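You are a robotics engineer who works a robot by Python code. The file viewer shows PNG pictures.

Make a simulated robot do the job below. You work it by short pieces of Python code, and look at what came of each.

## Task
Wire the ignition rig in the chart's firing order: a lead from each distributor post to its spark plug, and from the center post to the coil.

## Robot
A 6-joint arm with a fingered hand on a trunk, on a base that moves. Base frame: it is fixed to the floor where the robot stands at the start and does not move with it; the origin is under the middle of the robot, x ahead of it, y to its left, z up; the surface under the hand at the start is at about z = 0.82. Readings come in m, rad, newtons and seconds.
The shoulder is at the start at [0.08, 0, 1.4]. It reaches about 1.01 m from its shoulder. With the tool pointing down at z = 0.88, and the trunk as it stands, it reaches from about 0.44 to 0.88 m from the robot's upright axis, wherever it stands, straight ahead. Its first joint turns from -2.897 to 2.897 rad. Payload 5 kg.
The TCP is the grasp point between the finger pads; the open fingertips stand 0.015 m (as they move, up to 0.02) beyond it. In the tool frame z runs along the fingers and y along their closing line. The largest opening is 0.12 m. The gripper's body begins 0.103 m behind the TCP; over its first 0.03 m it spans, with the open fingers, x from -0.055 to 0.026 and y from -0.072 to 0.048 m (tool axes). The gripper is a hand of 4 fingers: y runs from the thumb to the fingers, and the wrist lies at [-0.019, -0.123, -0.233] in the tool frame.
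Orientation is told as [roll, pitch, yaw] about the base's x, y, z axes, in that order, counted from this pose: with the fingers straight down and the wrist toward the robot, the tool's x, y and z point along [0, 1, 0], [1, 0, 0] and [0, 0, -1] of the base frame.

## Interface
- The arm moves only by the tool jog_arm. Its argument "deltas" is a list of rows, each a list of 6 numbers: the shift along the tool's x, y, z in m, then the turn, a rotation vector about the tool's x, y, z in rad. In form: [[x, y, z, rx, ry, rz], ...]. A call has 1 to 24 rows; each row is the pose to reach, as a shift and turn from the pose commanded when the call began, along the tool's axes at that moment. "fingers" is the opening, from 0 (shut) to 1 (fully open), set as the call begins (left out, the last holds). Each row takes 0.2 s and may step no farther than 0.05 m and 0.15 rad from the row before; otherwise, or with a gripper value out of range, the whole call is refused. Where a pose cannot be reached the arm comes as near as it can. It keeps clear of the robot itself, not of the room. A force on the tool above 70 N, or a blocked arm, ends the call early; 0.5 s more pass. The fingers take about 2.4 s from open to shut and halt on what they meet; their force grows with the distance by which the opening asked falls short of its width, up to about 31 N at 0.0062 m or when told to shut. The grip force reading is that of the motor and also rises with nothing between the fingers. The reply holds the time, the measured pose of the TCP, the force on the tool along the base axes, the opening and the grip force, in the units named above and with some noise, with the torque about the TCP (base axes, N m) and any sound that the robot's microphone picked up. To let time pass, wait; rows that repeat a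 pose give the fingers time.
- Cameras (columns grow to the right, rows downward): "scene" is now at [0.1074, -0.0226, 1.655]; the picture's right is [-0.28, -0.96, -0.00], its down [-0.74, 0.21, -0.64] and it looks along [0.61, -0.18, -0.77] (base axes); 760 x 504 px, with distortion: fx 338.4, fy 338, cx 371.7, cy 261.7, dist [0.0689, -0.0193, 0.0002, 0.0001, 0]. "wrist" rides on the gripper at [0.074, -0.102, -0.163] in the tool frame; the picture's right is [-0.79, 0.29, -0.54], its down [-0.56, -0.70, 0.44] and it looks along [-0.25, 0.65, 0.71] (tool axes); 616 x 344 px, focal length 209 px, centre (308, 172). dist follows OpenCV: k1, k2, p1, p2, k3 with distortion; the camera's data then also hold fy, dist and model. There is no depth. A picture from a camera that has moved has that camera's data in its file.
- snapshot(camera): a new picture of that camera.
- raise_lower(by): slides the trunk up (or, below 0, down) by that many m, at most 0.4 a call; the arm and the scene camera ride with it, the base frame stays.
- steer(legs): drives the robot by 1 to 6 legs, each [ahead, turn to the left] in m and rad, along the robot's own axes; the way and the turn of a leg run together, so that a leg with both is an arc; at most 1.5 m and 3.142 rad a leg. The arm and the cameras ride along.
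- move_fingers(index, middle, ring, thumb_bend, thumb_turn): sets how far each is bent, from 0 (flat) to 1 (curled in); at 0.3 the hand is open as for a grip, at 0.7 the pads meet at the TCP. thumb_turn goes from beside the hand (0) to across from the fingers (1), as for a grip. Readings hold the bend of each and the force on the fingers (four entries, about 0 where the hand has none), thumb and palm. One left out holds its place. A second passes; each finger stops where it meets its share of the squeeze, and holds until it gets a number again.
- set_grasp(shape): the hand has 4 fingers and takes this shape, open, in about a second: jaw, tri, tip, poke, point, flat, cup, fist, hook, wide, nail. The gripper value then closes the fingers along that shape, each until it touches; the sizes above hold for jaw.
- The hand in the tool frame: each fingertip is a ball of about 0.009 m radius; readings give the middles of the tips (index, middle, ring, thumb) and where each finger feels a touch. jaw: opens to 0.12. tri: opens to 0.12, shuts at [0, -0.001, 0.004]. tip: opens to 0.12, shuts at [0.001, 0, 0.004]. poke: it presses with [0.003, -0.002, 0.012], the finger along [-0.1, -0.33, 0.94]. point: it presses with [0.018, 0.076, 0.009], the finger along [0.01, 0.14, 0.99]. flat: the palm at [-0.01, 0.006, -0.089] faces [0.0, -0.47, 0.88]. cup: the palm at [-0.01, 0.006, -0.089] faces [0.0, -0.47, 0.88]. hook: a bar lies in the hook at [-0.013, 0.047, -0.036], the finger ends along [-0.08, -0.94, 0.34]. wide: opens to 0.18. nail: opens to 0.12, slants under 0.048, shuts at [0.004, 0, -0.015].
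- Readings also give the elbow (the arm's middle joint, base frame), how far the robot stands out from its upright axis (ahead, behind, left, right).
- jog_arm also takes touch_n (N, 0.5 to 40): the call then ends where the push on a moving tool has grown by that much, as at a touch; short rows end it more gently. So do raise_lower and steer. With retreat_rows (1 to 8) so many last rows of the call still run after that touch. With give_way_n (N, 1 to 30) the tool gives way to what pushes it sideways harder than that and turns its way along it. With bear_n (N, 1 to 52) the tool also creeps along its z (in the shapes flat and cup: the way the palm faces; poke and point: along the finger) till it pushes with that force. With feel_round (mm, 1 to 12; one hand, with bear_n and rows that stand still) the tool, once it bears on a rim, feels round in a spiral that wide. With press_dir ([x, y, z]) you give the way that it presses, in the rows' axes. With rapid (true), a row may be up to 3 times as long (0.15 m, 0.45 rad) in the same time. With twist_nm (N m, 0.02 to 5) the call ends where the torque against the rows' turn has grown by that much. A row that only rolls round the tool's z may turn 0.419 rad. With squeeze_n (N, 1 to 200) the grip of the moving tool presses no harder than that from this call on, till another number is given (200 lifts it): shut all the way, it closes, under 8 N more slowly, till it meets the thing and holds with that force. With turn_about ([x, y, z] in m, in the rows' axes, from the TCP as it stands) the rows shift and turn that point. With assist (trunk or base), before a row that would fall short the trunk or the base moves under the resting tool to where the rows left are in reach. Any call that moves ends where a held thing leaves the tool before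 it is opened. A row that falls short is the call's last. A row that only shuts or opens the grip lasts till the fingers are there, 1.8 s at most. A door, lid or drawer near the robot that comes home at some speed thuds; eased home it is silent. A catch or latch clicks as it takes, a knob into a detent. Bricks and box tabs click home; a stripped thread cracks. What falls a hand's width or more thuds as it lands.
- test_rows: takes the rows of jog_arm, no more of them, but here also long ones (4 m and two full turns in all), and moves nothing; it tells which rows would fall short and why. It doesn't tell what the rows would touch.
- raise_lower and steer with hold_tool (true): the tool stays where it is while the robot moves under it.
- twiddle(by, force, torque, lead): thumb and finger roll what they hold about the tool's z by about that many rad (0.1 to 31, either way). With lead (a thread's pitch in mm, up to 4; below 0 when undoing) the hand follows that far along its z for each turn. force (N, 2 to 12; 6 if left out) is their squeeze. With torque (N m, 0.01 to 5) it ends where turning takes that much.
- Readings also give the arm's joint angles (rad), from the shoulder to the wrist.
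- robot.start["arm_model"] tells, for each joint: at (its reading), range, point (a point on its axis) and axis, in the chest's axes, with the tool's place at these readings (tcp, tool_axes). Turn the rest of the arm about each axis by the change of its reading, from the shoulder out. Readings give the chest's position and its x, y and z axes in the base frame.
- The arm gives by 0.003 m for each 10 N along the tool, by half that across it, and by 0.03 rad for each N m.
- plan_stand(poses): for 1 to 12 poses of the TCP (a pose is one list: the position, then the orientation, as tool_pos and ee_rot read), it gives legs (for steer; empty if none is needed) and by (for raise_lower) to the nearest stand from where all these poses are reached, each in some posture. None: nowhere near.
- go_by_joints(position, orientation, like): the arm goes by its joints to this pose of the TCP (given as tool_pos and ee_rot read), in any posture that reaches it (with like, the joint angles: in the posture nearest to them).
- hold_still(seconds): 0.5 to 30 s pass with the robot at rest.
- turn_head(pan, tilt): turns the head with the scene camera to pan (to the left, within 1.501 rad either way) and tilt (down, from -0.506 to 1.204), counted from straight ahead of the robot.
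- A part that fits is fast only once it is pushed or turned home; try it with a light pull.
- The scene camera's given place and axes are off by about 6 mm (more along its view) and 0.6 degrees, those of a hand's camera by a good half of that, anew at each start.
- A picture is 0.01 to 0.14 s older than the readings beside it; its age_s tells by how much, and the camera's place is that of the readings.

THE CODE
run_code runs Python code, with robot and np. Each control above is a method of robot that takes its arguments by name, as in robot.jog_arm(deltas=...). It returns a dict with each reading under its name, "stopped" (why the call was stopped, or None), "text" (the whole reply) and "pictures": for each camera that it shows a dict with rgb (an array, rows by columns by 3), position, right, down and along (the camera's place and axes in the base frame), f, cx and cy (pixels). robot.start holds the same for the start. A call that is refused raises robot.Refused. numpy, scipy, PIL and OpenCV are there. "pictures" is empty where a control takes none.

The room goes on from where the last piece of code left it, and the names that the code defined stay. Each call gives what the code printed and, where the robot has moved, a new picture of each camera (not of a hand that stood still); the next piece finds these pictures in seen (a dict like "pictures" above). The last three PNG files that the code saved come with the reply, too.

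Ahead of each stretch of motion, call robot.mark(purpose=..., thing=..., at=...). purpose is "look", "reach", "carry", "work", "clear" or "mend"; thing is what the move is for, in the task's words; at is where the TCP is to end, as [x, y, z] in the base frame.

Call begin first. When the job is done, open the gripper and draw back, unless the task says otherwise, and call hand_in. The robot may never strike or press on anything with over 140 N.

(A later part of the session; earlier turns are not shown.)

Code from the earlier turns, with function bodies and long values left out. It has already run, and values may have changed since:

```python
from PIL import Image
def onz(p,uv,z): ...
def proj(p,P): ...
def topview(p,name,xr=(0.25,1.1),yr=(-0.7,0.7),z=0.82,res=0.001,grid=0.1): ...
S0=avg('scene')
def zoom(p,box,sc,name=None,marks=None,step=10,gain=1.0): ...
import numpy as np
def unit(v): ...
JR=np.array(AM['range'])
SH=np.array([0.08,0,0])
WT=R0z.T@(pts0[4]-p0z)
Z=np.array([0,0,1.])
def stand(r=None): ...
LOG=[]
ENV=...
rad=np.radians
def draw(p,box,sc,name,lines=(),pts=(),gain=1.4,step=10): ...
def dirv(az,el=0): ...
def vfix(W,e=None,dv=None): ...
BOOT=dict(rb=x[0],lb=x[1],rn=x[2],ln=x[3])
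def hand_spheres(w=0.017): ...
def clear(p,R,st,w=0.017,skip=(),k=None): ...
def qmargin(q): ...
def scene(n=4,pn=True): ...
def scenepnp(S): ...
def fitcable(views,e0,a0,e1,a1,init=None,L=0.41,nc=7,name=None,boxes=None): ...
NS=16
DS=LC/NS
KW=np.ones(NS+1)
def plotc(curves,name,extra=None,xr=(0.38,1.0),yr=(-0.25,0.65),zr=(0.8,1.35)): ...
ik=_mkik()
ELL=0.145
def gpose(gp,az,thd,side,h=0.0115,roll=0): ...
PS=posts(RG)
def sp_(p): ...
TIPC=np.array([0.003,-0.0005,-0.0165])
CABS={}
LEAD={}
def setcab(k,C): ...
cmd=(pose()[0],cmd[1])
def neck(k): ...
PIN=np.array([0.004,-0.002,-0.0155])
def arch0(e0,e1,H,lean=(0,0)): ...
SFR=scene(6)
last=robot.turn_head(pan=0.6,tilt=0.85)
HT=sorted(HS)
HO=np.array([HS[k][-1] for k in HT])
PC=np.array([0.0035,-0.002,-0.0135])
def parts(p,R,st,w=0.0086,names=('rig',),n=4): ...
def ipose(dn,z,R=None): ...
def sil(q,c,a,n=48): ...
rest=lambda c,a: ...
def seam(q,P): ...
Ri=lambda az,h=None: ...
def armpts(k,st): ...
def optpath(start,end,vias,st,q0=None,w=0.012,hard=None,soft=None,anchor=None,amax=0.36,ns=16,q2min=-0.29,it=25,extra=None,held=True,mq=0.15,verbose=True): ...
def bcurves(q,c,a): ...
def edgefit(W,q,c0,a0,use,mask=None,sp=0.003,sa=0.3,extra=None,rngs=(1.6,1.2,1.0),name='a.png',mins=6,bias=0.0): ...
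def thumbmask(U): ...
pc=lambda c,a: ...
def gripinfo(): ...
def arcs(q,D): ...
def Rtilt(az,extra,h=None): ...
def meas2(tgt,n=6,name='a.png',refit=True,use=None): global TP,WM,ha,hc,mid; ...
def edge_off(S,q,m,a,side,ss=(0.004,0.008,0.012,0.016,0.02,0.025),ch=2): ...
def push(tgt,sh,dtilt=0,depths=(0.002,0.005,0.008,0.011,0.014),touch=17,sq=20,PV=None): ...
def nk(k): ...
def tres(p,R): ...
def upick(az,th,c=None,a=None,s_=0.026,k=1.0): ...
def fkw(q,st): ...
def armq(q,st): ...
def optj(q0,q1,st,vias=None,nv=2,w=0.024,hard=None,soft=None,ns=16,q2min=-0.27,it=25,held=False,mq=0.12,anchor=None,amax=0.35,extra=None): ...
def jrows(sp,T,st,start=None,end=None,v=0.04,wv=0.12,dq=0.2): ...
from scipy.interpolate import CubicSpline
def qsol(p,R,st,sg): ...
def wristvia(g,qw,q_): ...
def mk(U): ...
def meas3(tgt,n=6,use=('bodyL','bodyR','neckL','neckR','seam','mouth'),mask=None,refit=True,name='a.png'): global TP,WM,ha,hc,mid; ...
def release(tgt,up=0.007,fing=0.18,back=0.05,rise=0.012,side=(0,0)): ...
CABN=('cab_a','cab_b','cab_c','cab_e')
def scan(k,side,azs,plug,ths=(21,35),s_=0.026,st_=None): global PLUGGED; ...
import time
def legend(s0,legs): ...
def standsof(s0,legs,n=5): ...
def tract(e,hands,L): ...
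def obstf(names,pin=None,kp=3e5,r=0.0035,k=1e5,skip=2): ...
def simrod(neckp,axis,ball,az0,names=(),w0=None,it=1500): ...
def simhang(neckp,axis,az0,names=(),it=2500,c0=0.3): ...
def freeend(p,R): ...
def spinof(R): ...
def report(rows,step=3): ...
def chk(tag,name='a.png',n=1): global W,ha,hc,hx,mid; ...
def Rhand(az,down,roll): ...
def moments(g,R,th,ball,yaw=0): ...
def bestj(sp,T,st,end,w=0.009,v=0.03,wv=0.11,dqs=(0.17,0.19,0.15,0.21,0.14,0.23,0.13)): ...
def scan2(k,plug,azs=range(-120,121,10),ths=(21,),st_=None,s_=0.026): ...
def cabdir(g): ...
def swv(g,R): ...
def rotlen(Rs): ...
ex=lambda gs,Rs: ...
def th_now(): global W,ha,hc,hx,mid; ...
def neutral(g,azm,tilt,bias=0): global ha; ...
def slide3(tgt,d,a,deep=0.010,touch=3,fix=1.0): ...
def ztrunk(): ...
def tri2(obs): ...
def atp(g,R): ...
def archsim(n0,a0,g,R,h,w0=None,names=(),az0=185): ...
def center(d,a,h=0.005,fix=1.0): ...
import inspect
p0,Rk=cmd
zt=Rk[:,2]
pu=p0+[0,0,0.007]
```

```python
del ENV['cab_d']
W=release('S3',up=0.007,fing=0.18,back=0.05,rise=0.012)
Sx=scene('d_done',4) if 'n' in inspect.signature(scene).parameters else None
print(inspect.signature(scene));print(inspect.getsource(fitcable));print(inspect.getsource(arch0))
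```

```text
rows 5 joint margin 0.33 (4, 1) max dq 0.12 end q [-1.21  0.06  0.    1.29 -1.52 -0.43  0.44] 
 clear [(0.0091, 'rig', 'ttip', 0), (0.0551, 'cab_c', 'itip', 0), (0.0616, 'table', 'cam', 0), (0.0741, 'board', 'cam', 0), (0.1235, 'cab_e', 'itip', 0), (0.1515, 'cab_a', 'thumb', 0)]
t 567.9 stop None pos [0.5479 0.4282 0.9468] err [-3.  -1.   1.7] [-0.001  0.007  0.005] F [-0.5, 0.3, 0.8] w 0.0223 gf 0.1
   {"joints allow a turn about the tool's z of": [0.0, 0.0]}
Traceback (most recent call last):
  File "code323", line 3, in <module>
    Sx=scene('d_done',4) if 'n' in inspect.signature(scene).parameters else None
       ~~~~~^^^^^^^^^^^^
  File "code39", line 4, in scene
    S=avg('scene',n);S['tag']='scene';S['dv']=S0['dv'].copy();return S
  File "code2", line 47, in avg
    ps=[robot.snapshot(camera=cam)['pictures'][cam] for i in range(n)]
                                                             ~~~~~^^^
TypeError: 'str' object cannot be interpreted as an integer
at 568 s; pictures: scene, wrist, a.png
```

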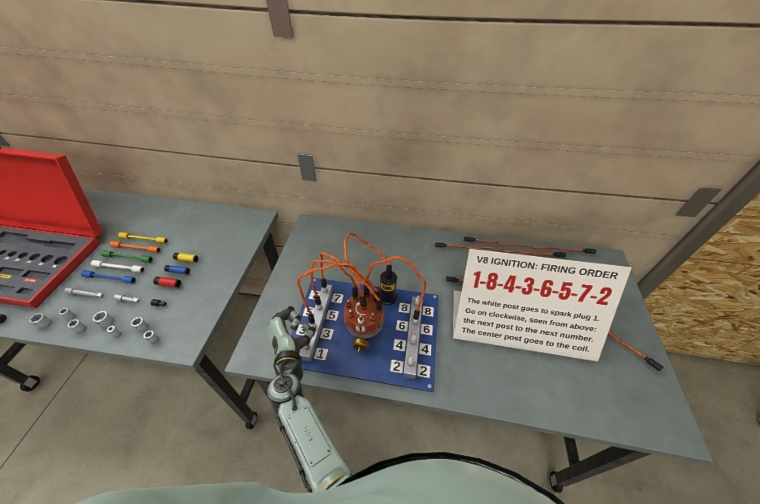

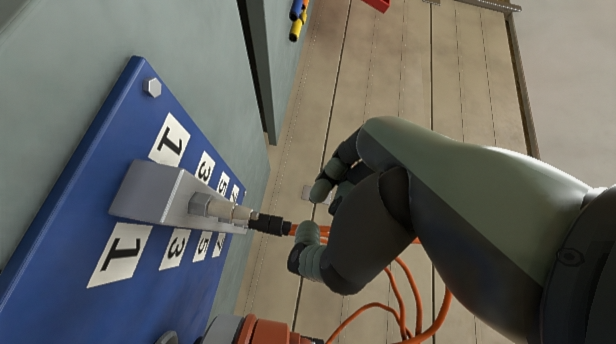

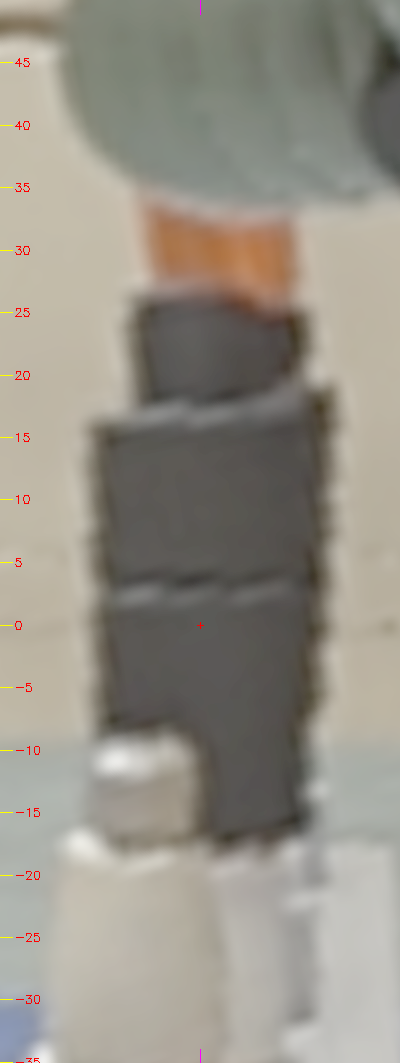

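```python
Sd=scene(4);print(scenepnp(Sd))
zoom(Sd,(270,210,460,400),5,'b.png');
```

```text
(335, 0.14426957356060757)
at 568 s; pictures: b.png
```

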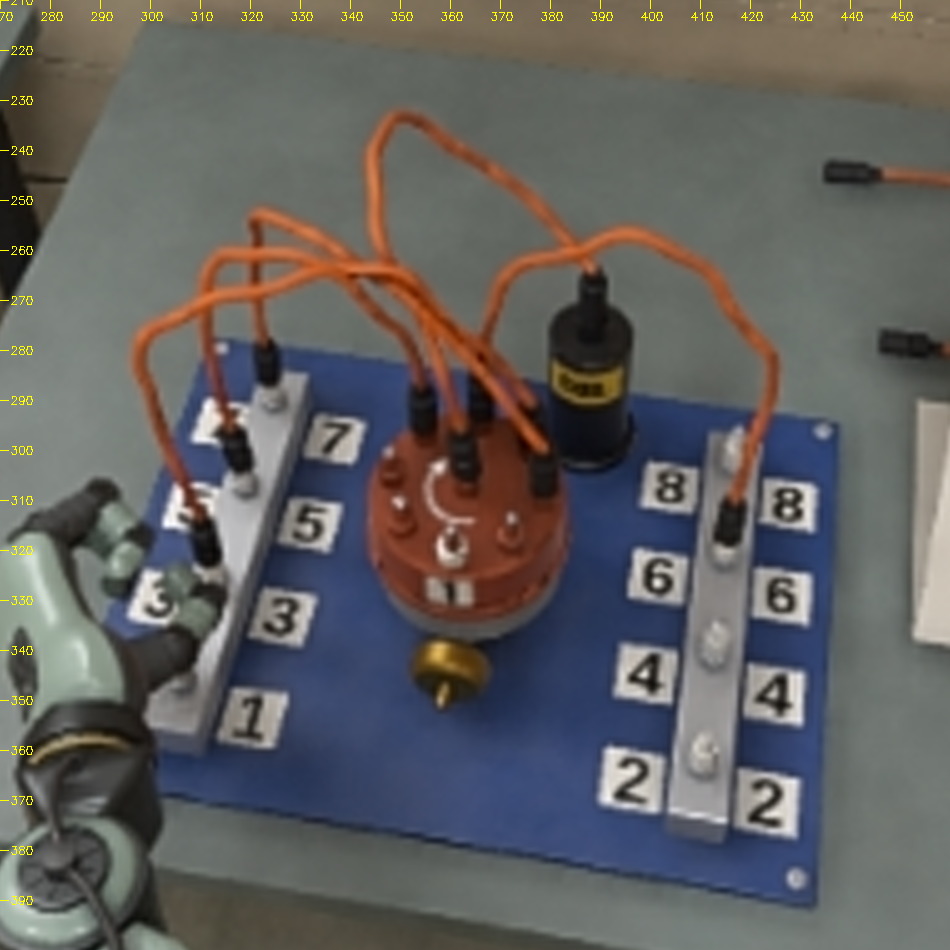

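```python
e0,e1=neck('P3'),neck('S3')
Cd=fitcable([Sd,W],e0,-Z,e1,-Z,init=arch0(e0,e1,0.14,lean=(-0.01,0.01)),L=0.41)
q=vfix(Sd)
cols={'a':(0,0,255),'b':(0,255,255),'c':(255,0,255),'e':(255,255,0)}
draw(Sd,(270,210,460,400),5,'b.png',lines=[(proj(q,CABS[k]),c) for k,c in cols.items()]+[(proj(q,Cd),(0,255,0))],gain=1.0)
plotc([(CABS[k],c) for k,c in cols.items()]+[(Cd,(0,200,0))],'a.png')
print(np.round(Cd[::6],3))
```

```text
[[0.643 0.296 1.01 ]
 [0.644 0.289 1.05 ]
 [0.652 0.297 1.087]
 [0.642 0.32  1.116]
 [0.622 0.35  1.121]
 [0.623 0.386 1.1  ]
 [0.626 0.42  1.078]
 [0.62  0.445 1.044]
 [0.605 0.447 1.004]
 [0.585 0.43  0.965]]
at 568 s; pictures: b.png, a.png
```

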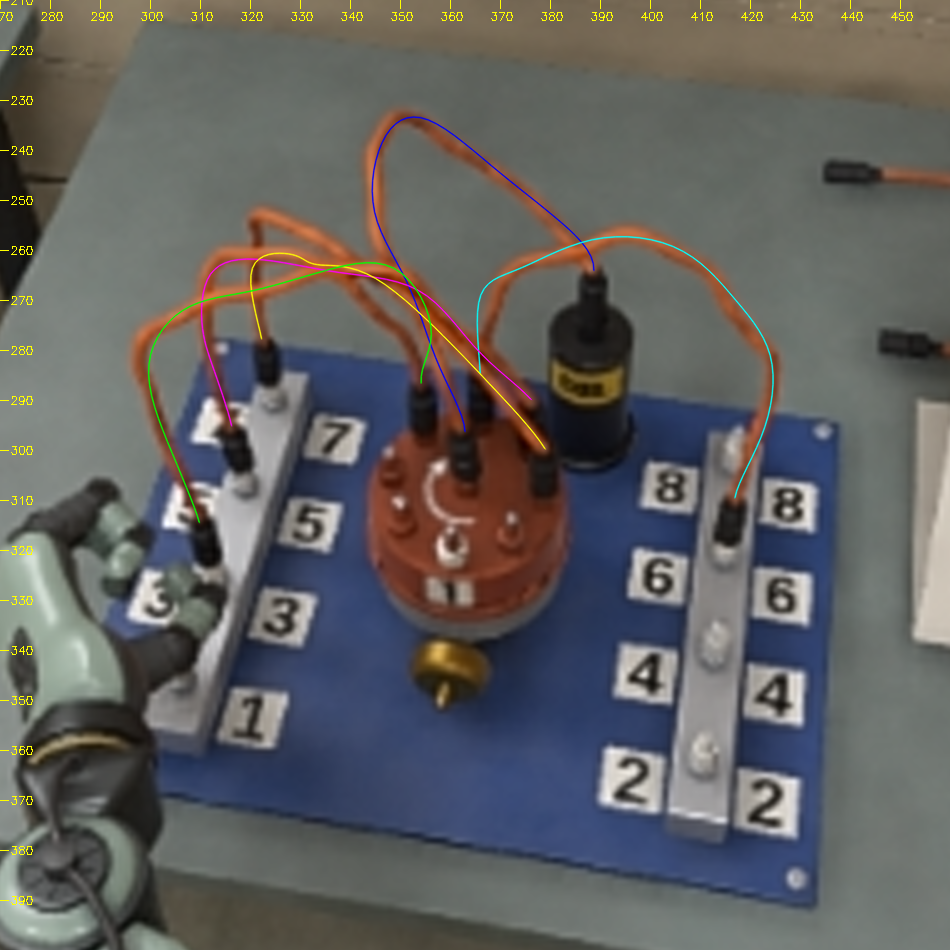

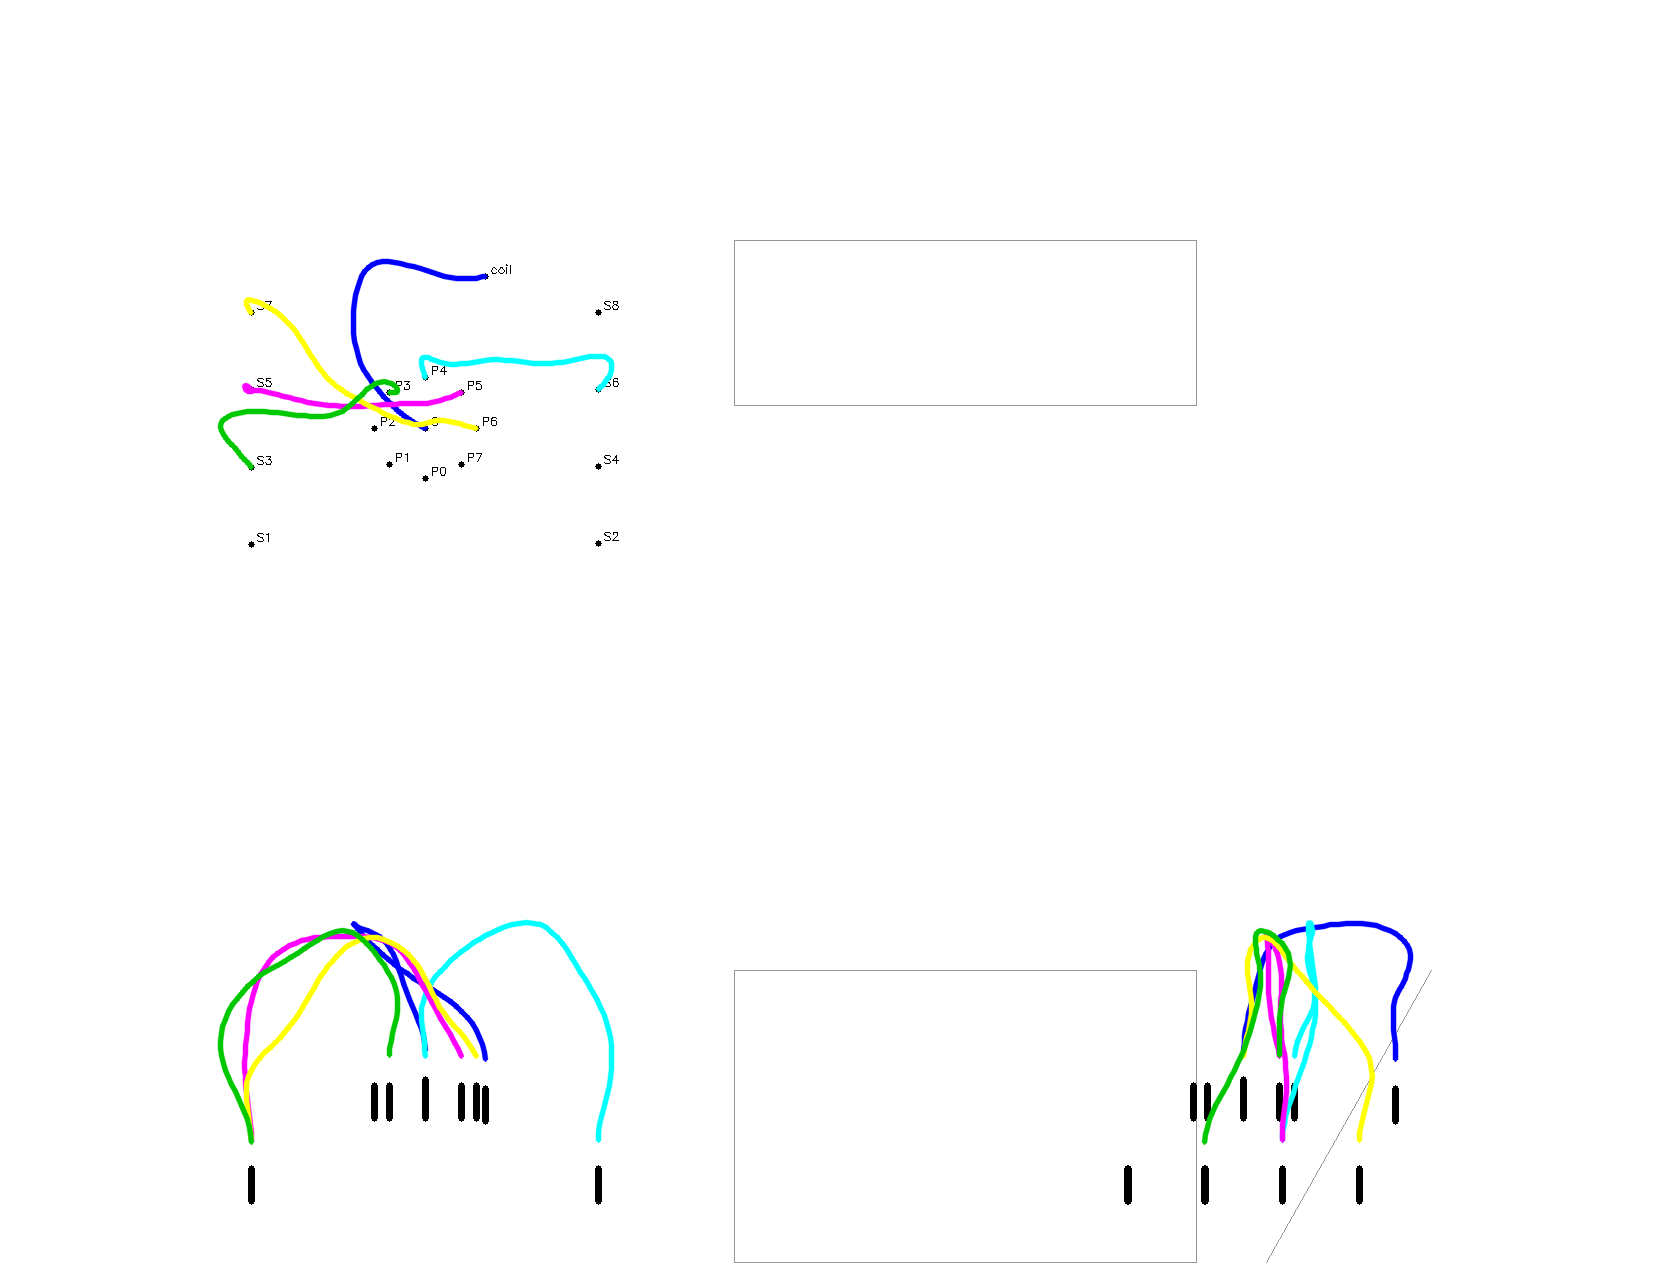

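```python
setcab('d',Cd);CABN=('cab_a','cab_b','cab_c','cab_d','cab_e')
print({k:v for k,v in LEAD.items()})
zoom(Sd,(420,215,720,400),4,'b.png');
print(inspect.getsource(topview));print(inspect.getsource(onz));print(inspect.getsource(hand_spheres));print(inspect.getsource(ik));print(JR,SH,WT)
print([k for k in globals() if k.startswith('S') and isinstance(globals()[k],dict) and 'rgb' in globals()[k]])
```

```text
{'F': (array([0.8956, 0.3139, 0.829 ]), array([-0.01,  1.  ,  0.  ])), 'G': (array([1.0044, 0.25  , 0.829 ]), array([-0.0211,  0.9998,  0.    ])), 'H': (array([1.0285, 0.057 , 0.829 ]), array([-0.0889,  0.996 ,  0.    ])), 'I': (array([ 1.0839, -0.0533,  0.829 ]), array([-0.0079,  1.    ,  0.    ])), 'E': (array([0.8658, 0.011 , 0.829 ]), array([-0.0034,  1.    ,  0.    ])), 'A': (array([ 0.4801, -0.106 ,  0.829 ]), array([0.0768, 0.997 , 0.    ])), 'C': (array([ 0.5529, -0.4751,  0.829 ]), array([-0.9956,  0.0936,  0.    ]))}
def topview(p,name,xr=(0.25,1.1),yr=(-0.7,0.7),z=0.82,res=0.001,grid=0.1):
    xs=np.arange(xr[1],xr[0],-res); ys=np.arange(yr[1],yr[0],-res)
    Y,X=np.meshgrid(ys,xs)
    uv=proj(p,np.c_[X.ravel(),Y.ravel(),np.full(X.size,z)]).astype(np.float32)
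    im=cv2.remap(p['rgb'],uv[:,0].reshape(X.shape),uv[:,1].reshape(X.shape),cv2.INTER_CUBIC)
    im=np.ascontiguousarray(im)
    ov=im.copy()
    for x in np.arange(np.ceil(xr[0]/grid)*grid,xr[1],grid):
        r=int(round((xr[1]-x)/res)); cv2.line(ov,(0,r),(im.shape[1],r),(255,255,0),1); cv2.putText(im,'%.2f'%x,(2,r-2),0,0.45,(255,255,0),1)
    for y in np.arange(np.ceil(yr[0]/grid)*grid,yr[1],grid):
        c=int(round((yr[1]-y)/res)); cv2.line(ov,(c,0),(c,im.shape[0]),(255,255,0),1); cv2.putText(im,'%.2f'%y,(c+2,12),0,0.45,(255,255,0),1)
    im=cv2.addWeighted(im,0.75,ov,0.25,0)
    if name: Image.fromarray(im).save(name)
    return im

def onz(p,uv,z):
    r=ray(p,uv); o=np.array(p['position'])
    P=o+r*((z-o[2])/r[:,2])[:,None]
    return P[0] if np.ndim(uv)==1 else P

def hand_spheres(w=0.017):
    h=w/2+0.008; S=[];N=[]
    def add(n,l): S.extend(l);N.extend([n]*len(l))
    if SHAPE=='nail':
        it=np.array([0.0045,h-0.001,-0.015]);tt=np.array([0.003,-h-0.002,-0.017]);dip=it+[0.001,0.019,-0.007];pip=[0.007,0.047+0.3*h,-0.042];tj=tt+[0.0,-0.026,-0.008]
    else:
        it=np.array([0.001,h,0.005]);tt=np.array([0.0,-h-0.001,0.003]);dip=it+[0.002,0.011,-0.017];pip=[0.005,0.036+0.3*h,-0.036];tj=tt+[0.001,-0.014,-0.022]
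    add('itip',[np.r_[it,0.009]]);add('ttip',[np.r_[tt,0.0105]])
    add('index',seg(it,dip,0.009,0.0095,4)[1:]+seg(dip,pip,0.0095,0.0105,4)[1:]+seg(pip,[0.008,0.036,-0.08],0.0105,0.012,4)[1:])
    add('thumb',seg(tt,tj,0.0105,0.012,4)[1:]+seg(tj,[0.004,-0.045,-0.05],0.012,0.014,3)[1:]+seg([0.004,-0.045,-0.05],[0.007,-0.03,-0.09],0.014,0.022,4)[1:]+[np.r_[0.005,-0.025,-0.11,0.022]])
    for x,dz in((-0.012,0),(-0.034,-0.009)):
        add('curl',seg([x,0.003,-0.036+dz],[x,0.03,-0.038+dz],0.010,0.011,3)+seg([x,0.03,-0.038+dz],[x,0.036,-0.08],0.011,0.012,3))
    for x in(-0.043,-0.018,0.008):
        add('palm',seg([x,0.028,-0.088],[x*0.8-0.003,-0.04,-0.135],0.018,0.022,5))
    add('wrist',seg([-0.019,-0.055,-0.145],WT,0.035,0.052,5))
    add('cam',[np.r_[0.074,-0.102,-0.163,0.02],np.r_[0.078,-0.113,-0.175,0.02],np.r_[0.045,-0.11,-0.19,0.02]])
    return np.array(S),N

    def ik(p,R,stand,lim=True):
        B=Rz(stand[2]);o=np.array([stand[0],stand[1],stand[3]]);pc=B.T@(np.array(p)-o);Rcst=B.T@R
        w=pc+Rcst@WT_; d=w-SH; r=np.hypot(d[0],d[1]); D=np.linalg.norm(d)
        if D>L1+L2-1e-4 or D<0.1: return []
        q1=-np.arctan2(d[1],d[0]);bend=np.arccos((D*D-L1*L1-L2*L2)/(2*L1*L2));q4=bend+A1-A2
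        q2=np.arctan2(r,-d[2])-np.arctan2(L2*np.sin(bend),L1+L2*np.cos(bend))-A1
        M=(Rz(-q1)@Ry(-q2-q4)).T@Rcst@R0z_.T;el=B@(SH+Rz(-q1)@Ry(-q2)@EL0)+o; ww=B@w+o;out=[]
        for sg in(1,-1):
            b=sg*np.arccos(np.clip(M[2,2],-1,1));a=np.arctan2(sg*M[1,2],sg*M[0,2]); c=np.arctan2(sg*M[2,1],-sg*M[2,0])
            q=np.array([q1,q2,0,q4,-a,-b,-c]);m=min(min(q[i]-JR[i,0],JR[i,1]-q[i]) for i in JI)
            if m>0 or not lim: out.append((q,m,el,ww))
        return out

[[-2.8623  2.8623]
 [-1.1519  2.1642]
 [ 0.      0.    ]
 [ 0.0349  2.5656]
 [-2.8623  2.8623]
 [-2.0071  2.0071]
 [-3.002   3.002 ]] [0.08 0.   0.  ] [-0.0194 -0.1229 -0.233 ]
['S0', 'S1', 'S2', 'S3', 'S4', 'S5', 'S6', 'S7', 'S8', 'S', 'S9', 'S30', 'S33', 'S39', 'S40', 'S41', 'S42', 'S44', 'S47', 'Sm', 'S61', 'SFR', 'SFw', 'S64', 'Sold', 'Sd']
at 568 s; pictures: b.png
```

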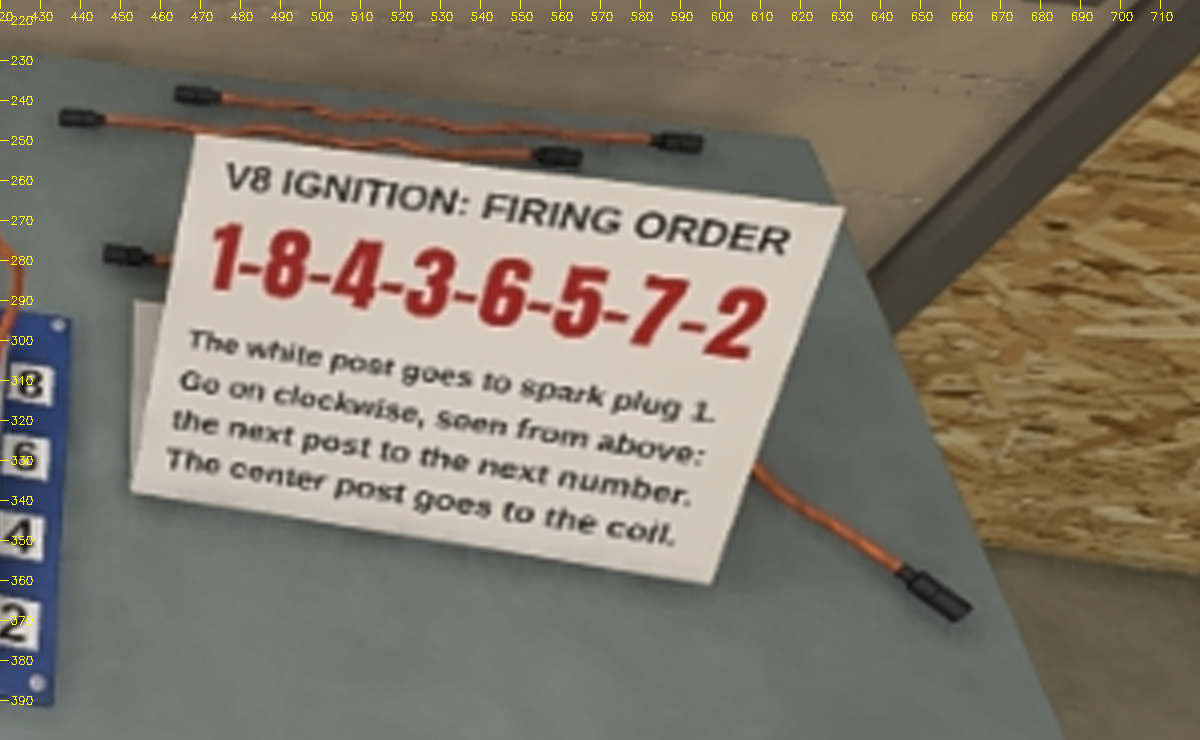

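```python
q=vfix(Sd)
for nm,uv in (('Hl',(435,244.3)),('Hl2',(446,245)),('Il',(463.5,238.3)),('Hr',(565,254.5)),('Hr2',(553,253.7)),('Ir',(595.5,251)),('Ir2',(583,250)),('El',(446,278.3)),('Dr',(661,368)),('Dr2',(645,357.5))):
    print(nm,np.round(onz(q,np.array(uv,float),0.829),4))
print(last['text'])
print(PIN,TIPC,PC)
```

```text
Hl [1.0306 0.0583 0.829 ]
Hl2 [1.0339 0.0155 0.829 ]
Il [ 1.0828 -0.0519  0.829 ]
Hr [ 1.0572 -0.4251  0.829 ]
Hr2 [ 1.0542 -0.3825  0.829 ]
Ir [ 1.0943 -0.5378  0.829 ]
Ir2 [ 1.0922 -0.4942  0.829 ]
El [0.8658 0.0098 0.829 ]
Dr [ 0.6407 -0.6049  0.829 ]
Dr2 [ 0.6669 -0.5723  0.829 ]
t: 567.9
tool_pos: [0.5479, 0.4282, 0.9468]
ee_rot: [-1.142, -0.166, 1.183]
wrist_force: [-0.5, 0.3, 0.8]
ft_torque: [0.01, 0.0, -0.02]
gripper_width: 0.0223
grasp_force: 0.1
shape: nail
bend: [0.72, 0.93, 0.95, 0.48, 1.0]
finger forces: [0.1, 0.0, 0.1, 0.0, 0.1, 0.0]
fingertips: [[0.0039, 0.0201, -0.0149], [-0.0103, -0.0037, -0.0559], [-0.0334, -0.0089, -0.0652], [0.0035, -0.0214, -0.0154]]
joint angles: [-1.22, 0.051, 0.0, 1.316, -1.464, -0.438, 0.391]
elbow: [0.0766, 0.1453, 1.149]
joints allow a turn about the tool's z of: [0.0, 0.0]
trunk travel left (down, up): [-0.833, 0.007]
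robot x, y, heading: [-0.0337, 0.1384, -0.434]
stands out: [0.41, 0.296, 0.578, 0.338]
chest position: [-0.0372, 0.1388, 1.5524]
chest axes: [[0.9076, -0.4199, 0.0], [0.4199, 0.9076, -0.0001], [0.0, 0.0001, 1.0]]
head pan, tilt: [0.6, 0.85]
[ 0.004  -0.002  -0.0155] [ 0.003  -0.0005 -0.0165] [ 0.0035 -0.002  -0.0135]
at 568 s; pictures: none, as the robot has not moved
```

```python
import re
ss=[]
for t in LOG:
    m=re.search(r'robot x, y, heading: \[(.*?)\]',t);tm=re.search(r't: ([\d.]+)',t);c=re.search(r'chest position: \[(.*?)\]',t);so=re.search(r'stands out: \[(.*?)\]',t)
    if m:
        v=tuple(np.round([float(x) for x in m.group(1).split(',')],2))
        if not ss or max(abs(np.array(v)-ss[-1][1]))>0.015: ss.append((tm.group(1),v,c.group(1),so.group(1)))
for x in ss: print(x[0],np.array(x[1]),x[2],'|',x[3])
print(np.min([[float(x) for x in re.search(r'stands out: \[(.*?)\]',t).group(1).split(',')] for t in LOG if 'stands out' in t],axis=0))
Image.fromarray(S0['rgb']).save('a.png')
Image.fromarray(SFR['rgb']).save('b.png');print(SFR['position'])
```

```text
7.5 [-0.  0.  0.] 0.0006, -0.0006, 1.3998 | 0.582, 0.296, 0.338, 0.397
109.4 [ 0.14  0.17 -0.01] 0.1408, 0.1701, 1.4994 | 0.711, 0.296, 0.338, 0.338
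224.8 [ 0.32 -0.02 -0.42] 0.3229, -0.0213, 1.5552 | 0.594, 0.296, 0.542, 0.338
251.6 [ 0.03  0.11 -0.44] 0.036, 0.1119, 1.554 | 0.468, 0.296, 0.518, 0.338
382.5 [-0.06  0.15 -0.44] -0.0548, 0.1534, 1.5557 | 0.544, 0.296, 0.338, 0.338
409.2 [ 0.16 -0.24 -1.11] 0.1589, -0.2406, 1.5554 | 0.613, 0.296, 0.357, 0.338
431.2 [-0.03  0.14 -0.43] -0.038, 0.1396, 1.5437 | 0.667, 0.296, 0.338, 0.338
[0.336 0.296 0.338 0.338]
[ 0.4186 -0.0832  1.817 ]
at 568 s; pictures: a.png, b.png
```

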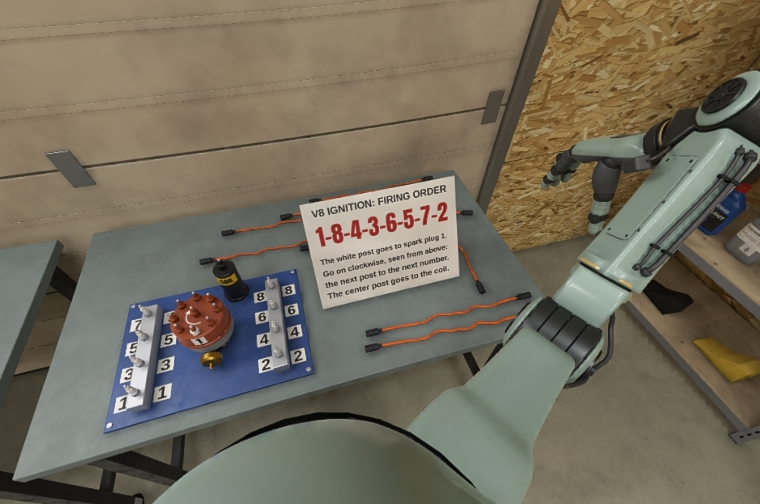

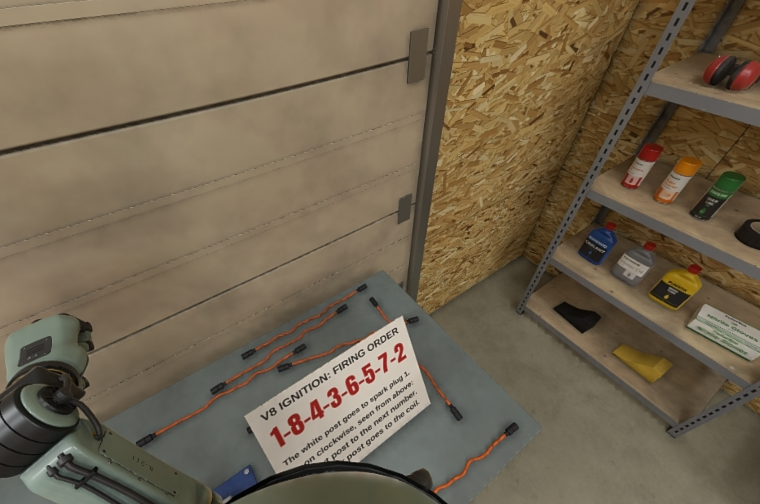

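```python
BE={'Hl':(np.array([1.0295,0.0575,0.829]),unit([-0.085,0.996,0])),'Il':(np.array([1.0835,-0.0527,0.829]),unit([-0.008,1,0])),'El':(np.array([0.8658,0.0105,0.829]),unit([-0.003,1,0])),
    'Hr':(np.array([1.0572,-0.4251,0.829]),unit([0.07,-1,0])),'Ir':(np.array([1.0943,-0.5378,0.829]),unit([0.048,-1,0])),'Dr':(np.array([0.6412,-0.604,0.829]),dirv(rad(-130)))}
def evalpick(k,th,side,st_,roll=0):
    c,a=BE[k];p,R=gpose(c-a*0.026,np.arctan2(a[1],a[0]),th,side,h=0.0105,roll=rad(roll))
    kk=ik(p,R,st_,False)
    if not kk: return None
    m=max(min(qmargin(x[0]),x[0][1]+0.27,(x[0][3]-0.25)) for x in kk)
    cl=clear(p,R,st_,0.025,skip=('table',),k=kk)
    return m,cl[0]
for k,side in (('Hl',-1),('Il',-1),('El',-1),('Hr',1),('Ir',1)):
    for th in (20,10,0,-10,-20):
        best=[]
        for x in np.arange(0.1,0.41,0.05):
            for y in np.arange(-0.45,0.3,0.05):
                if x>0.26 and y<-0.25: continue
                for z in (1.35,1.45,1.55):
                    e=evalpick(k,th,side,(x-0.08,y,0,z))
                    if e and e[0]>0.05: best.append((e[1][0],e[1][1:],round(x,2),round(y,2),z,round(e[0],2)))
        best.sort(reverse=True);print(k,th,best[:2])
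```

```text
Hl 20 [(-0.0196, ('chart', 'fore'), np.float64(0.4), np.float64(-0.2), 1.55, np.float64(0.16)), (-0.0206, ('chart', 'fore'), np.float64(0.4), np.float64(0.05), 1.55, np.float64(0.18))]
Hl 10 [(-0.0047, ('chart', 'fore'), np.float64(0.4), np.float64(0.15), 1.55, np.float64(0.12)), (-0.0183, ('chart', 'fore'), np.float64(0.4), np.float64(0.2), 1.45, np.float64(0.7))]
Hl 0 [(0.0129, ('chart', 'fore'), np.float64(0.4), np.float64(0.2), 1.55, np.float64(0.21)), (0.003, ('chart', 'fore'), np.float64(0.4), np.float64(0.15), 1.55, np.float64(0.4))]
Hl -10 [(0.0283, ('cab_b', 'fore'), np.float64(0.4), np.float64(0.25), 1.55, np.float64(0.2)), (0.0162, ('chart', 'fore'), np.float64(0.4), np.float64(0.1), 1.55, np.float64(0.56))]
Hl -20 [(0.0218, ('cab_b', 'fore'), np.float64(0.4), np.float64(0.05), 1.55, np.float64(0.57)), (0.0179, ('chart', 'fore'), np.float64(0.3), np.float64(-0.0), 1.45, np.float64(0.39))]
Il 20 [(-0.0239, ('chart', 'fore'), np.float64(0.35), np.float64(-0.1), 1.45, np.float64(0.14)), (-0.0322, ('chart', 'fore'), np.float64(0.35), np.float64(-0.15), 1.45, np.float64(0.22))]
Il 10 [(-0.0094, ('chart', 'fore'), np.float64(0.35), np.float64(-0.0), 1.45, np.float64(0.09)), (-0.0279, ('chart', 'fore'), np.float64(0.35), np.float64(-0.05), 1.45, np.float64(0.27))]
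Il 0 [(-0.0101, ('chart', 'fore'), np.float64(0.35), np.float64(0.05), 1.45, np.float64(0.14)), (-0.0267, ('chart', 'fore'), np.float64(0.35), np.float64(-0.0), 1.45, np.float64(0.31))]
Il -10 [(-0.0026, ('chart', 'fore'), np.float64(0.35), np.float64(0.1), 1.45, np.float64(0.07)), (-0.0118, ('chart', 'fore'), np.float64(0.4), np.float64(0.2), 1.45, np.float64(0.32))]
Il -20 [(0.0179, ('cab_b', 'fore'), np.float64(0.4), np.float64(0.25), 1.45, np.float64(0.17)), (-0.0042, ('cab_b', 'fore'), np.float64(0.4), np.float64(0.2), 1.45, np.float64(0.44))]
El 20 [(-0.0512, ('chart', 'fore'), np.float64(0.4), np.float64(0.25), 1.55, np.float64(0.51)), (-0.0512, ('chart', 'fore'), np.float64(0.4), np.float64(0.25), 1.45, np.float64(0.58))]
El 10 [(-0.0445, ('chart', 'wrist'), np.float64(0.25), np.float64(0.25), 1.45, np.float64(0.54)), (-0.0445, ('chart', 'wrist'), np.float64(0.25), np.float64(0.25), 1.35, np.float64(0.74))]
El 0 [(-0.0433, ('chart', 'wrist'), np.float64(0.4), np.float64(0.25), 1.55, np.float64(0.49)), (-0.0433, ('chart', 'wrist'), np.float64(0.4), np.float64(0.25), 1.45, np.float64(0.44))]
El -10 [(-0.0351, ('chart', 'wrist'), np.float64(0.4), np.float64(0.25), 1.55, np.float64(0.42)), (-0.0351, ('chart', 'wrist'), np.float64(0.4), np.float64(0.25), 1.45, np.float64(0.38))]
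El -20 [(-0.0024, ('foot', 'thumb'), np.float64(0.4), np.float64(0.1), 1.55, np.float64(0.23)), (-0.0024, ('foot', 'thumb'), np.float64(0.4), np.float64(0.05), 1.55, np.float64(0.21))]
Hr 20 [(0.0037, ('chart', 'fore'), np.float64(0.4), np.float64(-0.2), 1.55, np.float64(0.06)), (-0.0342, ('chart', 'fore'), np.float64(0.4), np.float64(-0.05), 1.45, np.float64(0.38))]
Hr 10 [(-0.0074, ('chart', 'fore'), np.float64(0.4), np.float64(-0.05), 1.45, np.float64(0.08)), (-0.0191, ('chart', 'fore'), np.float64(0.35), np.float64(-0.15), 1.45, np.float64(0.14))]
Hr 0 [(-0.0146, ('chart', 'fore'), np.float64(0.4), np.float64(-0.1), 1.45, np.float64(0.18)), (-0.0211, ('chart', 'fore'), np.float64(0.35), np.float64(-0.2), 1.45, np.float64(0.18))]
Hr -10 [(-0.019, ('chart', 'fore'), np.float64(0.4), np.float64(-0.15), 1.45, np.float64(0.18)), (-0.0411, ('chart', 'fore'), np.float64(0.4), np.float64(-0.05), 1.35, np.float64(0.15))]
Hr -20 [(-0.0176, ('chart', 'fore'), np.float64(0.4), np.float64(-0.2), 1.45, np.float64(0.07)), (-0.0504, ('chart', 'fore'), np.float64(0.4), np.float64(-0.1), 1.35, np.float64(0.16))]
Ir 20 [(-0.0053, ('chart', 'fore'), np.float64(0.4), np.float64(-0.2), 1.45, np.float64(0.14)), (-0.0403, ('chart', 'fore'), np.float64(0.4), np.float64(-0.1), 1.35, np.float64(0.27))]
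Ir 10 [(-0.0438, ('chart', 'fore'), np.float64(0.4), np.float64(-0.15), 1.35, np.float64(0.37)), (-0.0473, ('chart', 'fore'), np.float64(0.4), np.float64(-0.2), 1.35, np.float64(0.61))]
Ir 0 [(-0.0458, ('chart', 'fore'), np.float64(0.4), np.float64(-0.2), 1.35, np.float64(0.42))]
Ir -10 []
Ir -20 []
at 568 s; pictures: none, as the robot has not moved
```

```python
print(ELL,DS,NS,KW.T,BOOT); print(HT,HO)
for k in 'abcde': print(k,np.round(np.linalg.norm(np.diff(CABS[k],axis=0),axis=1).sum(),3),np.round(CABS[k][:,2].max(),3))
```

```text
0.145 0.02625 16 [2. 1. 1. 1. 1. 1. 1. 1. 1. 1. 1. 1. 1. 1. 1. 1. 2.] {'rb': np.float64(0.008718879499080399), 'lb': np.float64(0.0322252662199619), 'rn': np.float64(0.005381422176993495), 'ln': np.float64(0.01011969731544572)}
[0, 20, 45, 70, 90, 120, 150] [[ 0.205  -0.2614]
 [ 0.2028 -0.2974]
 [ 0.192  -0.3412]
 [ 0.1722 -0.3822]
 [ 0.1499 -0.4115]
 [ 0.1072 -0.4472]
 [ 0.0559 -0.4701]]
a 0.406 1.131
b 0.414 1.131
c 0.41 1.119
d 0.41 1.124
e 0.414 1.118
at 568 s; pictures: none, as the robot has not moved
```

```python
from scipy.spatial import cKDTree
import scipy.sparse as sps, scipy.sparse.linalg as spl_
NN=20;LC=0.41;dsm=LC/NN
def resamp(C,n=NN):
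    C=np.array(C,float);s_=np.r_[0,np.cumsum(np.linalg.norm(np.diff(C,axis=0),axis=1))];t=np.linspace(0,s_[-1],n+1);return np.array([np.interp(t,s_,C[:,j]) for j in range(3)]).T
SUB=4;Bs=np.zeros((NN*SUB+1,NN+1))
for i in range(NN*SUB+1):
    j=min(i//SUB,NN-1);f=i/SUB-j;Bs[i,j]=1-f;Bs[i,j+1]=f
def msim(X,ends,it=60,obs=('rig',),sph=None,rc=0.009,ks=2e6,kc=4e5,stepmax=0.003,tol=2e-5):
    """X: dict name->(NN+1,3); ends: name->((p0,t0),(p1,t1) or None); t = direction of the cable leaving the boot"""
    names=list(X);n1=NN+1;x=np.array([X[k] for k in names]);nv=x.size;wl=1/ELL**3
    for itn in range(it):
        rows=[];cols=[];vals=[];r=[];cnt=0;g=np.zeros_like(x);g[:,:,2]=wl*dsm;Hg=[]
        def add(res,terms):
            nonlocal cnt
            m=len(res)
            for idx,J in terms:
                rows.append(np.repeat(np.arange(cnt,cnt+m),3));cols.append((idx[:,None]*3+np.arange(3)).ravel());vals.append(J.ravel())
            r.append(res);cnt+=m
        for a_,k in enumerate(names):
            P=x[a_];e=np.diff(P,axis=0);l=np.linalg.norm(e,axis=1);t=e/l[:,None];i0=a_*n1+np.arange(NN);sk=np.sqrt(ks)
            add(sk*(l-dsm),[(i0,-sk*t),(i0+1,sk*t)])
            Pj=(np.eye(3)-t[:,:,None]*t[:,None,:])/l[:,None,None];sb=1/np.sqrt(dsm)
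            for c in range(3):
                add(sb*(t[1:,c]-t[:-1,c]),[(i0[:-1],sb*Pj[:-1,c]),(i0[1:],-sb*(Pj[:-1,c]+Pj[1:,c])),(i0[1:]+1,sb*Pj[1:,c])])
            for w_,en in enumerate(ends[k]):
                if en is None: g[a_,-1,2]+=wl*0.06;continue
                p_,t_=en;ip=np.array([a_*n1+(NN if w_ else 0)]*3);add(3e3*(P[-w_]-p_),[(ip,3e3*np.eye(3))]);s2=sb*np.sqrt(2)
                if w_==0: add(s2*(t[0]-t_),[(ip,-s2*Pj[0]),(ip+1,s2*Pj[0])])
                else: add(s2*(t[-1]+t_),[(ip-1,-s2*Pj[-1]),(ip,s2*Pj[-1])])
        Q=np.einsum('sn,anc->asc',Bs,x);ns_=Q.shape[1];F=Q.reshape(-1,3);ow=np.repeat(np.arange(len(names)),ns_);si=np.tile(np.arange(ns_),len(names));j0=np.minimum(si//SUB,NN-1);fr_=si/SUB-j0;nd=ow*n1+j0;sc=np.sqrt(kc)
        pr=cKDTree(F).query_pairs(rc,output_type='ndarray');pr=pr[ow[pr[:,0]]!=ow[pr[:,1]]]
        if len(pr):
            A,B=pr.T;dv=F[A]-F[B];dl=np.linalg.norm(dv,axis=1);u=sc*dv/dl[:,None]
            add(sc*(dl-rc),[(nd[A],u*(1-fr_[A,None])),(nd[A]+1,u*fr_[A,None]),(nd[B],-u*(1-fr_[B,None])),(nd[B]+1,-u*fr_[B,None])])
        fs=[ENV[n] for n in obs]+([lambda P:(np.linalg.norm(P[:,None]-sph[None,:,:3],axis=2)-sph[None,:,3]).min(1)] if sph is not None else [])
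        m_=np.where((si>3)&(si<ns_-4)&(si%2==0))[0]
        for f in fs:
            d=f(F[m_])-0.0035;A=m_[d<0];d=d[d<0]
            if len(A):
                u=sc*np.stack([(f(F[A]+np.eye(3)[j]*1e-4)-0.0035-d)/1e-4 for j in range(3)],1);add(sc*d,[(nd[A],u*(1-fr_[A,None])),(nd[A]+1,u*fr_[A,None])])
        J=sps.csr_matrix((np.concatenate(vals),(np.concatenate(rows),np.concatenate(cols))),shape=(cnt,nv));rr=np.concatenate(r)
        G=J.T@rr+g.ravel();H=(J.T@J+sps.eye(nv)*1500).tocsc();dx=-spl_.spsolve(H,G).reshape(x.shape);m=np.abs(dx).max()
        x=x+dx*min(1,stepmax/m)
        if m<tol: break
    return {k:x[i] for i,k in enumerate(names)}
def endload(P,w_,t_):
    "bending moment vector that the cable puts on the boot (units of EI)"
    t=unit(P[1]-P[0]) if w_==0 else unit(P[-2]-P[-1]);return 2*np.cross(t_,t)/dsm
CONN={'a':('C','coil'),'b':('S6','P4'),'c':('S5','P5'),'e':('S7','P6'),'d':('P3','S3'),'f':('P2','S4'),'g':('P1','S8'),'h':('P7','S2'),'i':('P0','S1')}
EN={};X0={}
for k in 'abcde':
    C=CABS[k];u,v=CONN[k]
    if np.linalg.norm(C[0]-neck(u))>0.02: C=C[::-1]
    EN[k]=((neck(u),Z),(neck(v),Z));X0[k]=resamp(C)
t0=time.time();X1=msim(X0,EN,it=150);print(time.time()-t0)
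cols.update(d=(0,200,0),f=(255,0,0),g=(0,0,0),h=(255,128,0),i=(128,64,0));cols['e']=(200,200,0)
plotc([(X1[k],cols[k]) for k in X1],'a.png',xr=(0.38,0.85),yr=(-0.1,0.55),zr=(0.8,1.22))
draw(Sd,(270,210,460,400),5,'b.png',lines=[(proj(q,X1[k]),cols[k]) for k in X1],gain=1.0);
```

```text
0.8442983627319336
at 568 s; pictures: a.png, b.png
```

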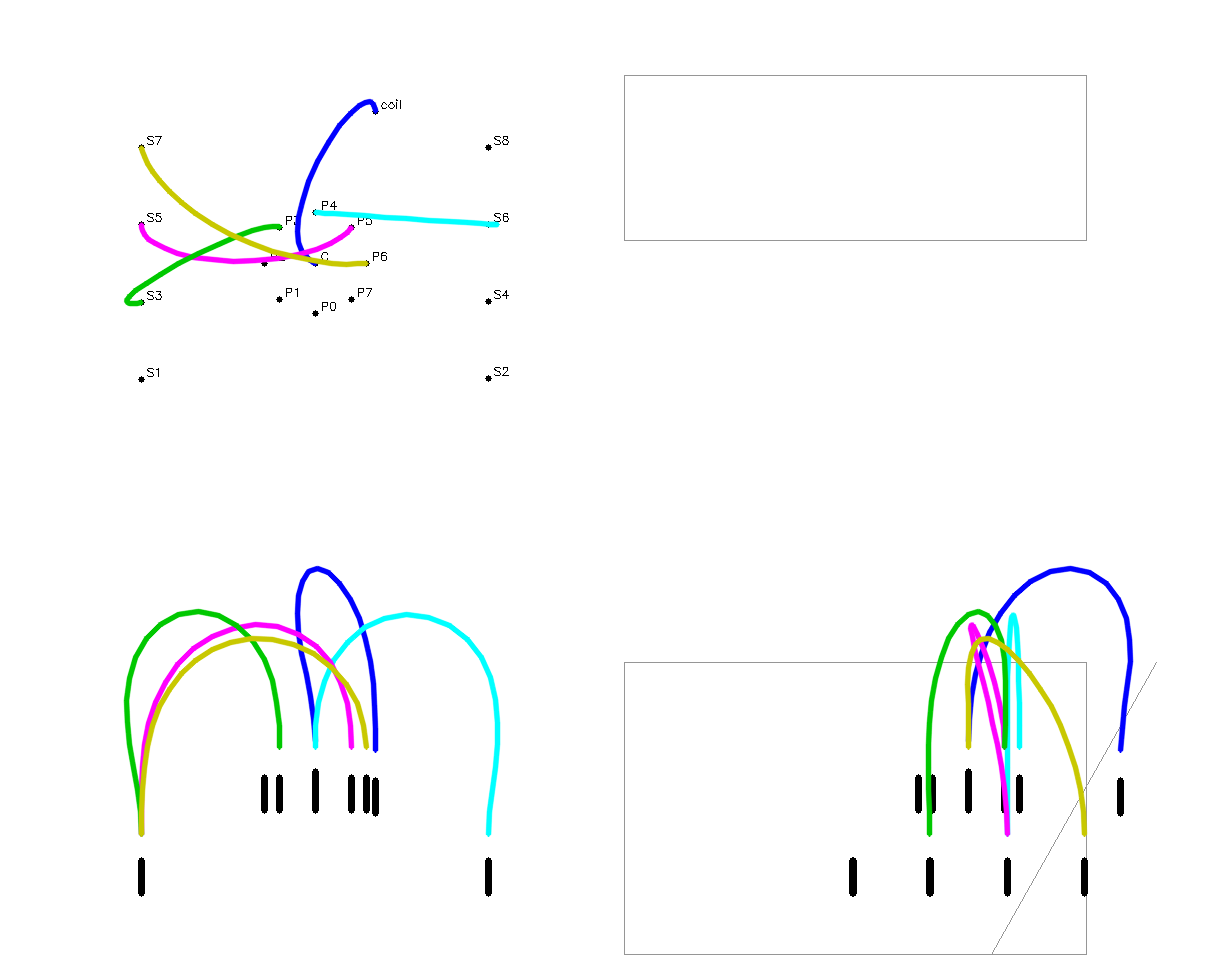

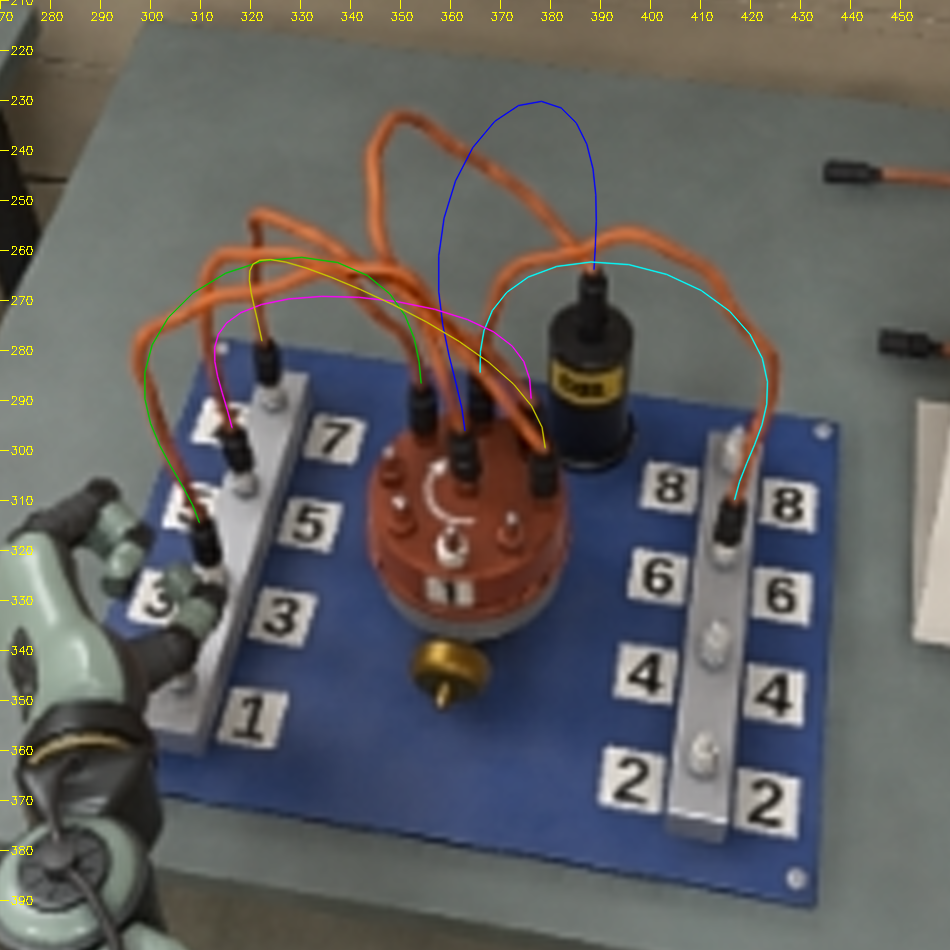

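```python
def crv(pts): 
    pts=np.array(pts,float);t=np.r_[0,np.cumsum(np.linalg.norm(np.diff(pts,axis=0),axis=1))];return resamp(CubicSpline(t,pts)(np.linspace(0,t[-1],100)))
for k in 'fghi': EN[k]=((neck(CONN[k][0]),Z),(neck(CONN[k][1]),Z))
def loads(X,ks='fg'):
    for k in ks:
        if k in X:
            for w_ in(0,1):
                M=endload(X[k],w_,Z);lean=np.cross(M,Z);print(k,CONN[k][w_],'M %.1f lean az %.0f'%(np.linalg.norm(M),np.degrees(np.arctan2(lean[1],lean[0]))),end=' | ')
    print()
XA=dict(X1);XA['f']=crv([neck('P2'),neck('P2')+[-0.003,0,0.03],(0.585,0.28,1.11),(0.575,0.2,1.135),(0.572,0.115,1.06),neck('S4')+[0,0,0.03],neck('S4')]);XA=msim(XA,EN,it=100);loads(XA,'bcdef');XF=dict(XA)
XA['g']=crv([neck('P1'),neck('P1')+[-0.003,0,0.03],(0.54,0.22,1.11),(0.55,0.08,1.08),(0.64,0.05,1.05),(0.705,0.08,1.0),neck('S8')+[0,0,0.02],neck('S8')]);XA=msim(XA,EN,it=300,stepmax=0.002);loads(XA)
XC=dict(X1);XC['g']=crv([neck('P1'),neck('P1')+[-0.003,0,0.03],(0.57,0.22,1.09),(0.6,0.1,1.08),(0.66,0.06,1.05),(0.705,0.08,1.0),neck('S8')+[0,0,0.02],neck('S8')]);XC=msim(XC,EN,it=300,stepmax=0.002);loads(XC)
plotc([(XA[k],cols[k]) for k in XA],'a.png',xr=(0.38,0.85),yr=(-0.1,0.55),zr=(0.8,1.22))
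plotc([(XC[k],cols[k]) for k in XC],'b.png',xr=(0.38,0.85),yr=(-0.1,0.55),zr=(0.8,1.22))
```

```text
b S6 M 5.1 lean az -94 | b P4 M 2.7 lean az -94 | c S5 M 3.2 lean az 168 | c P5 M 6.6 lean az 150 | d P3 M 2.5 lean az 40 | d S3 M 5.9 lean az 105 | e S7 M 4.4 lean az -173 | e P6 M 9.2 lean az 99 | f P2 M 6.2 lean az -100 | f S4 M 0.5 lean az -103 | 
f P2 M 3.0 lean az -117 | f S4 M 5.4 lean az 10 | g P1 M 15.8 lean az -88 | g S8 M 10.2 lean az -156 | 
g P1 M 13.2 lean az -77 | g S8 M 7.4 lean az -146 |
at 568 s; pictures: a.png, b.png
```

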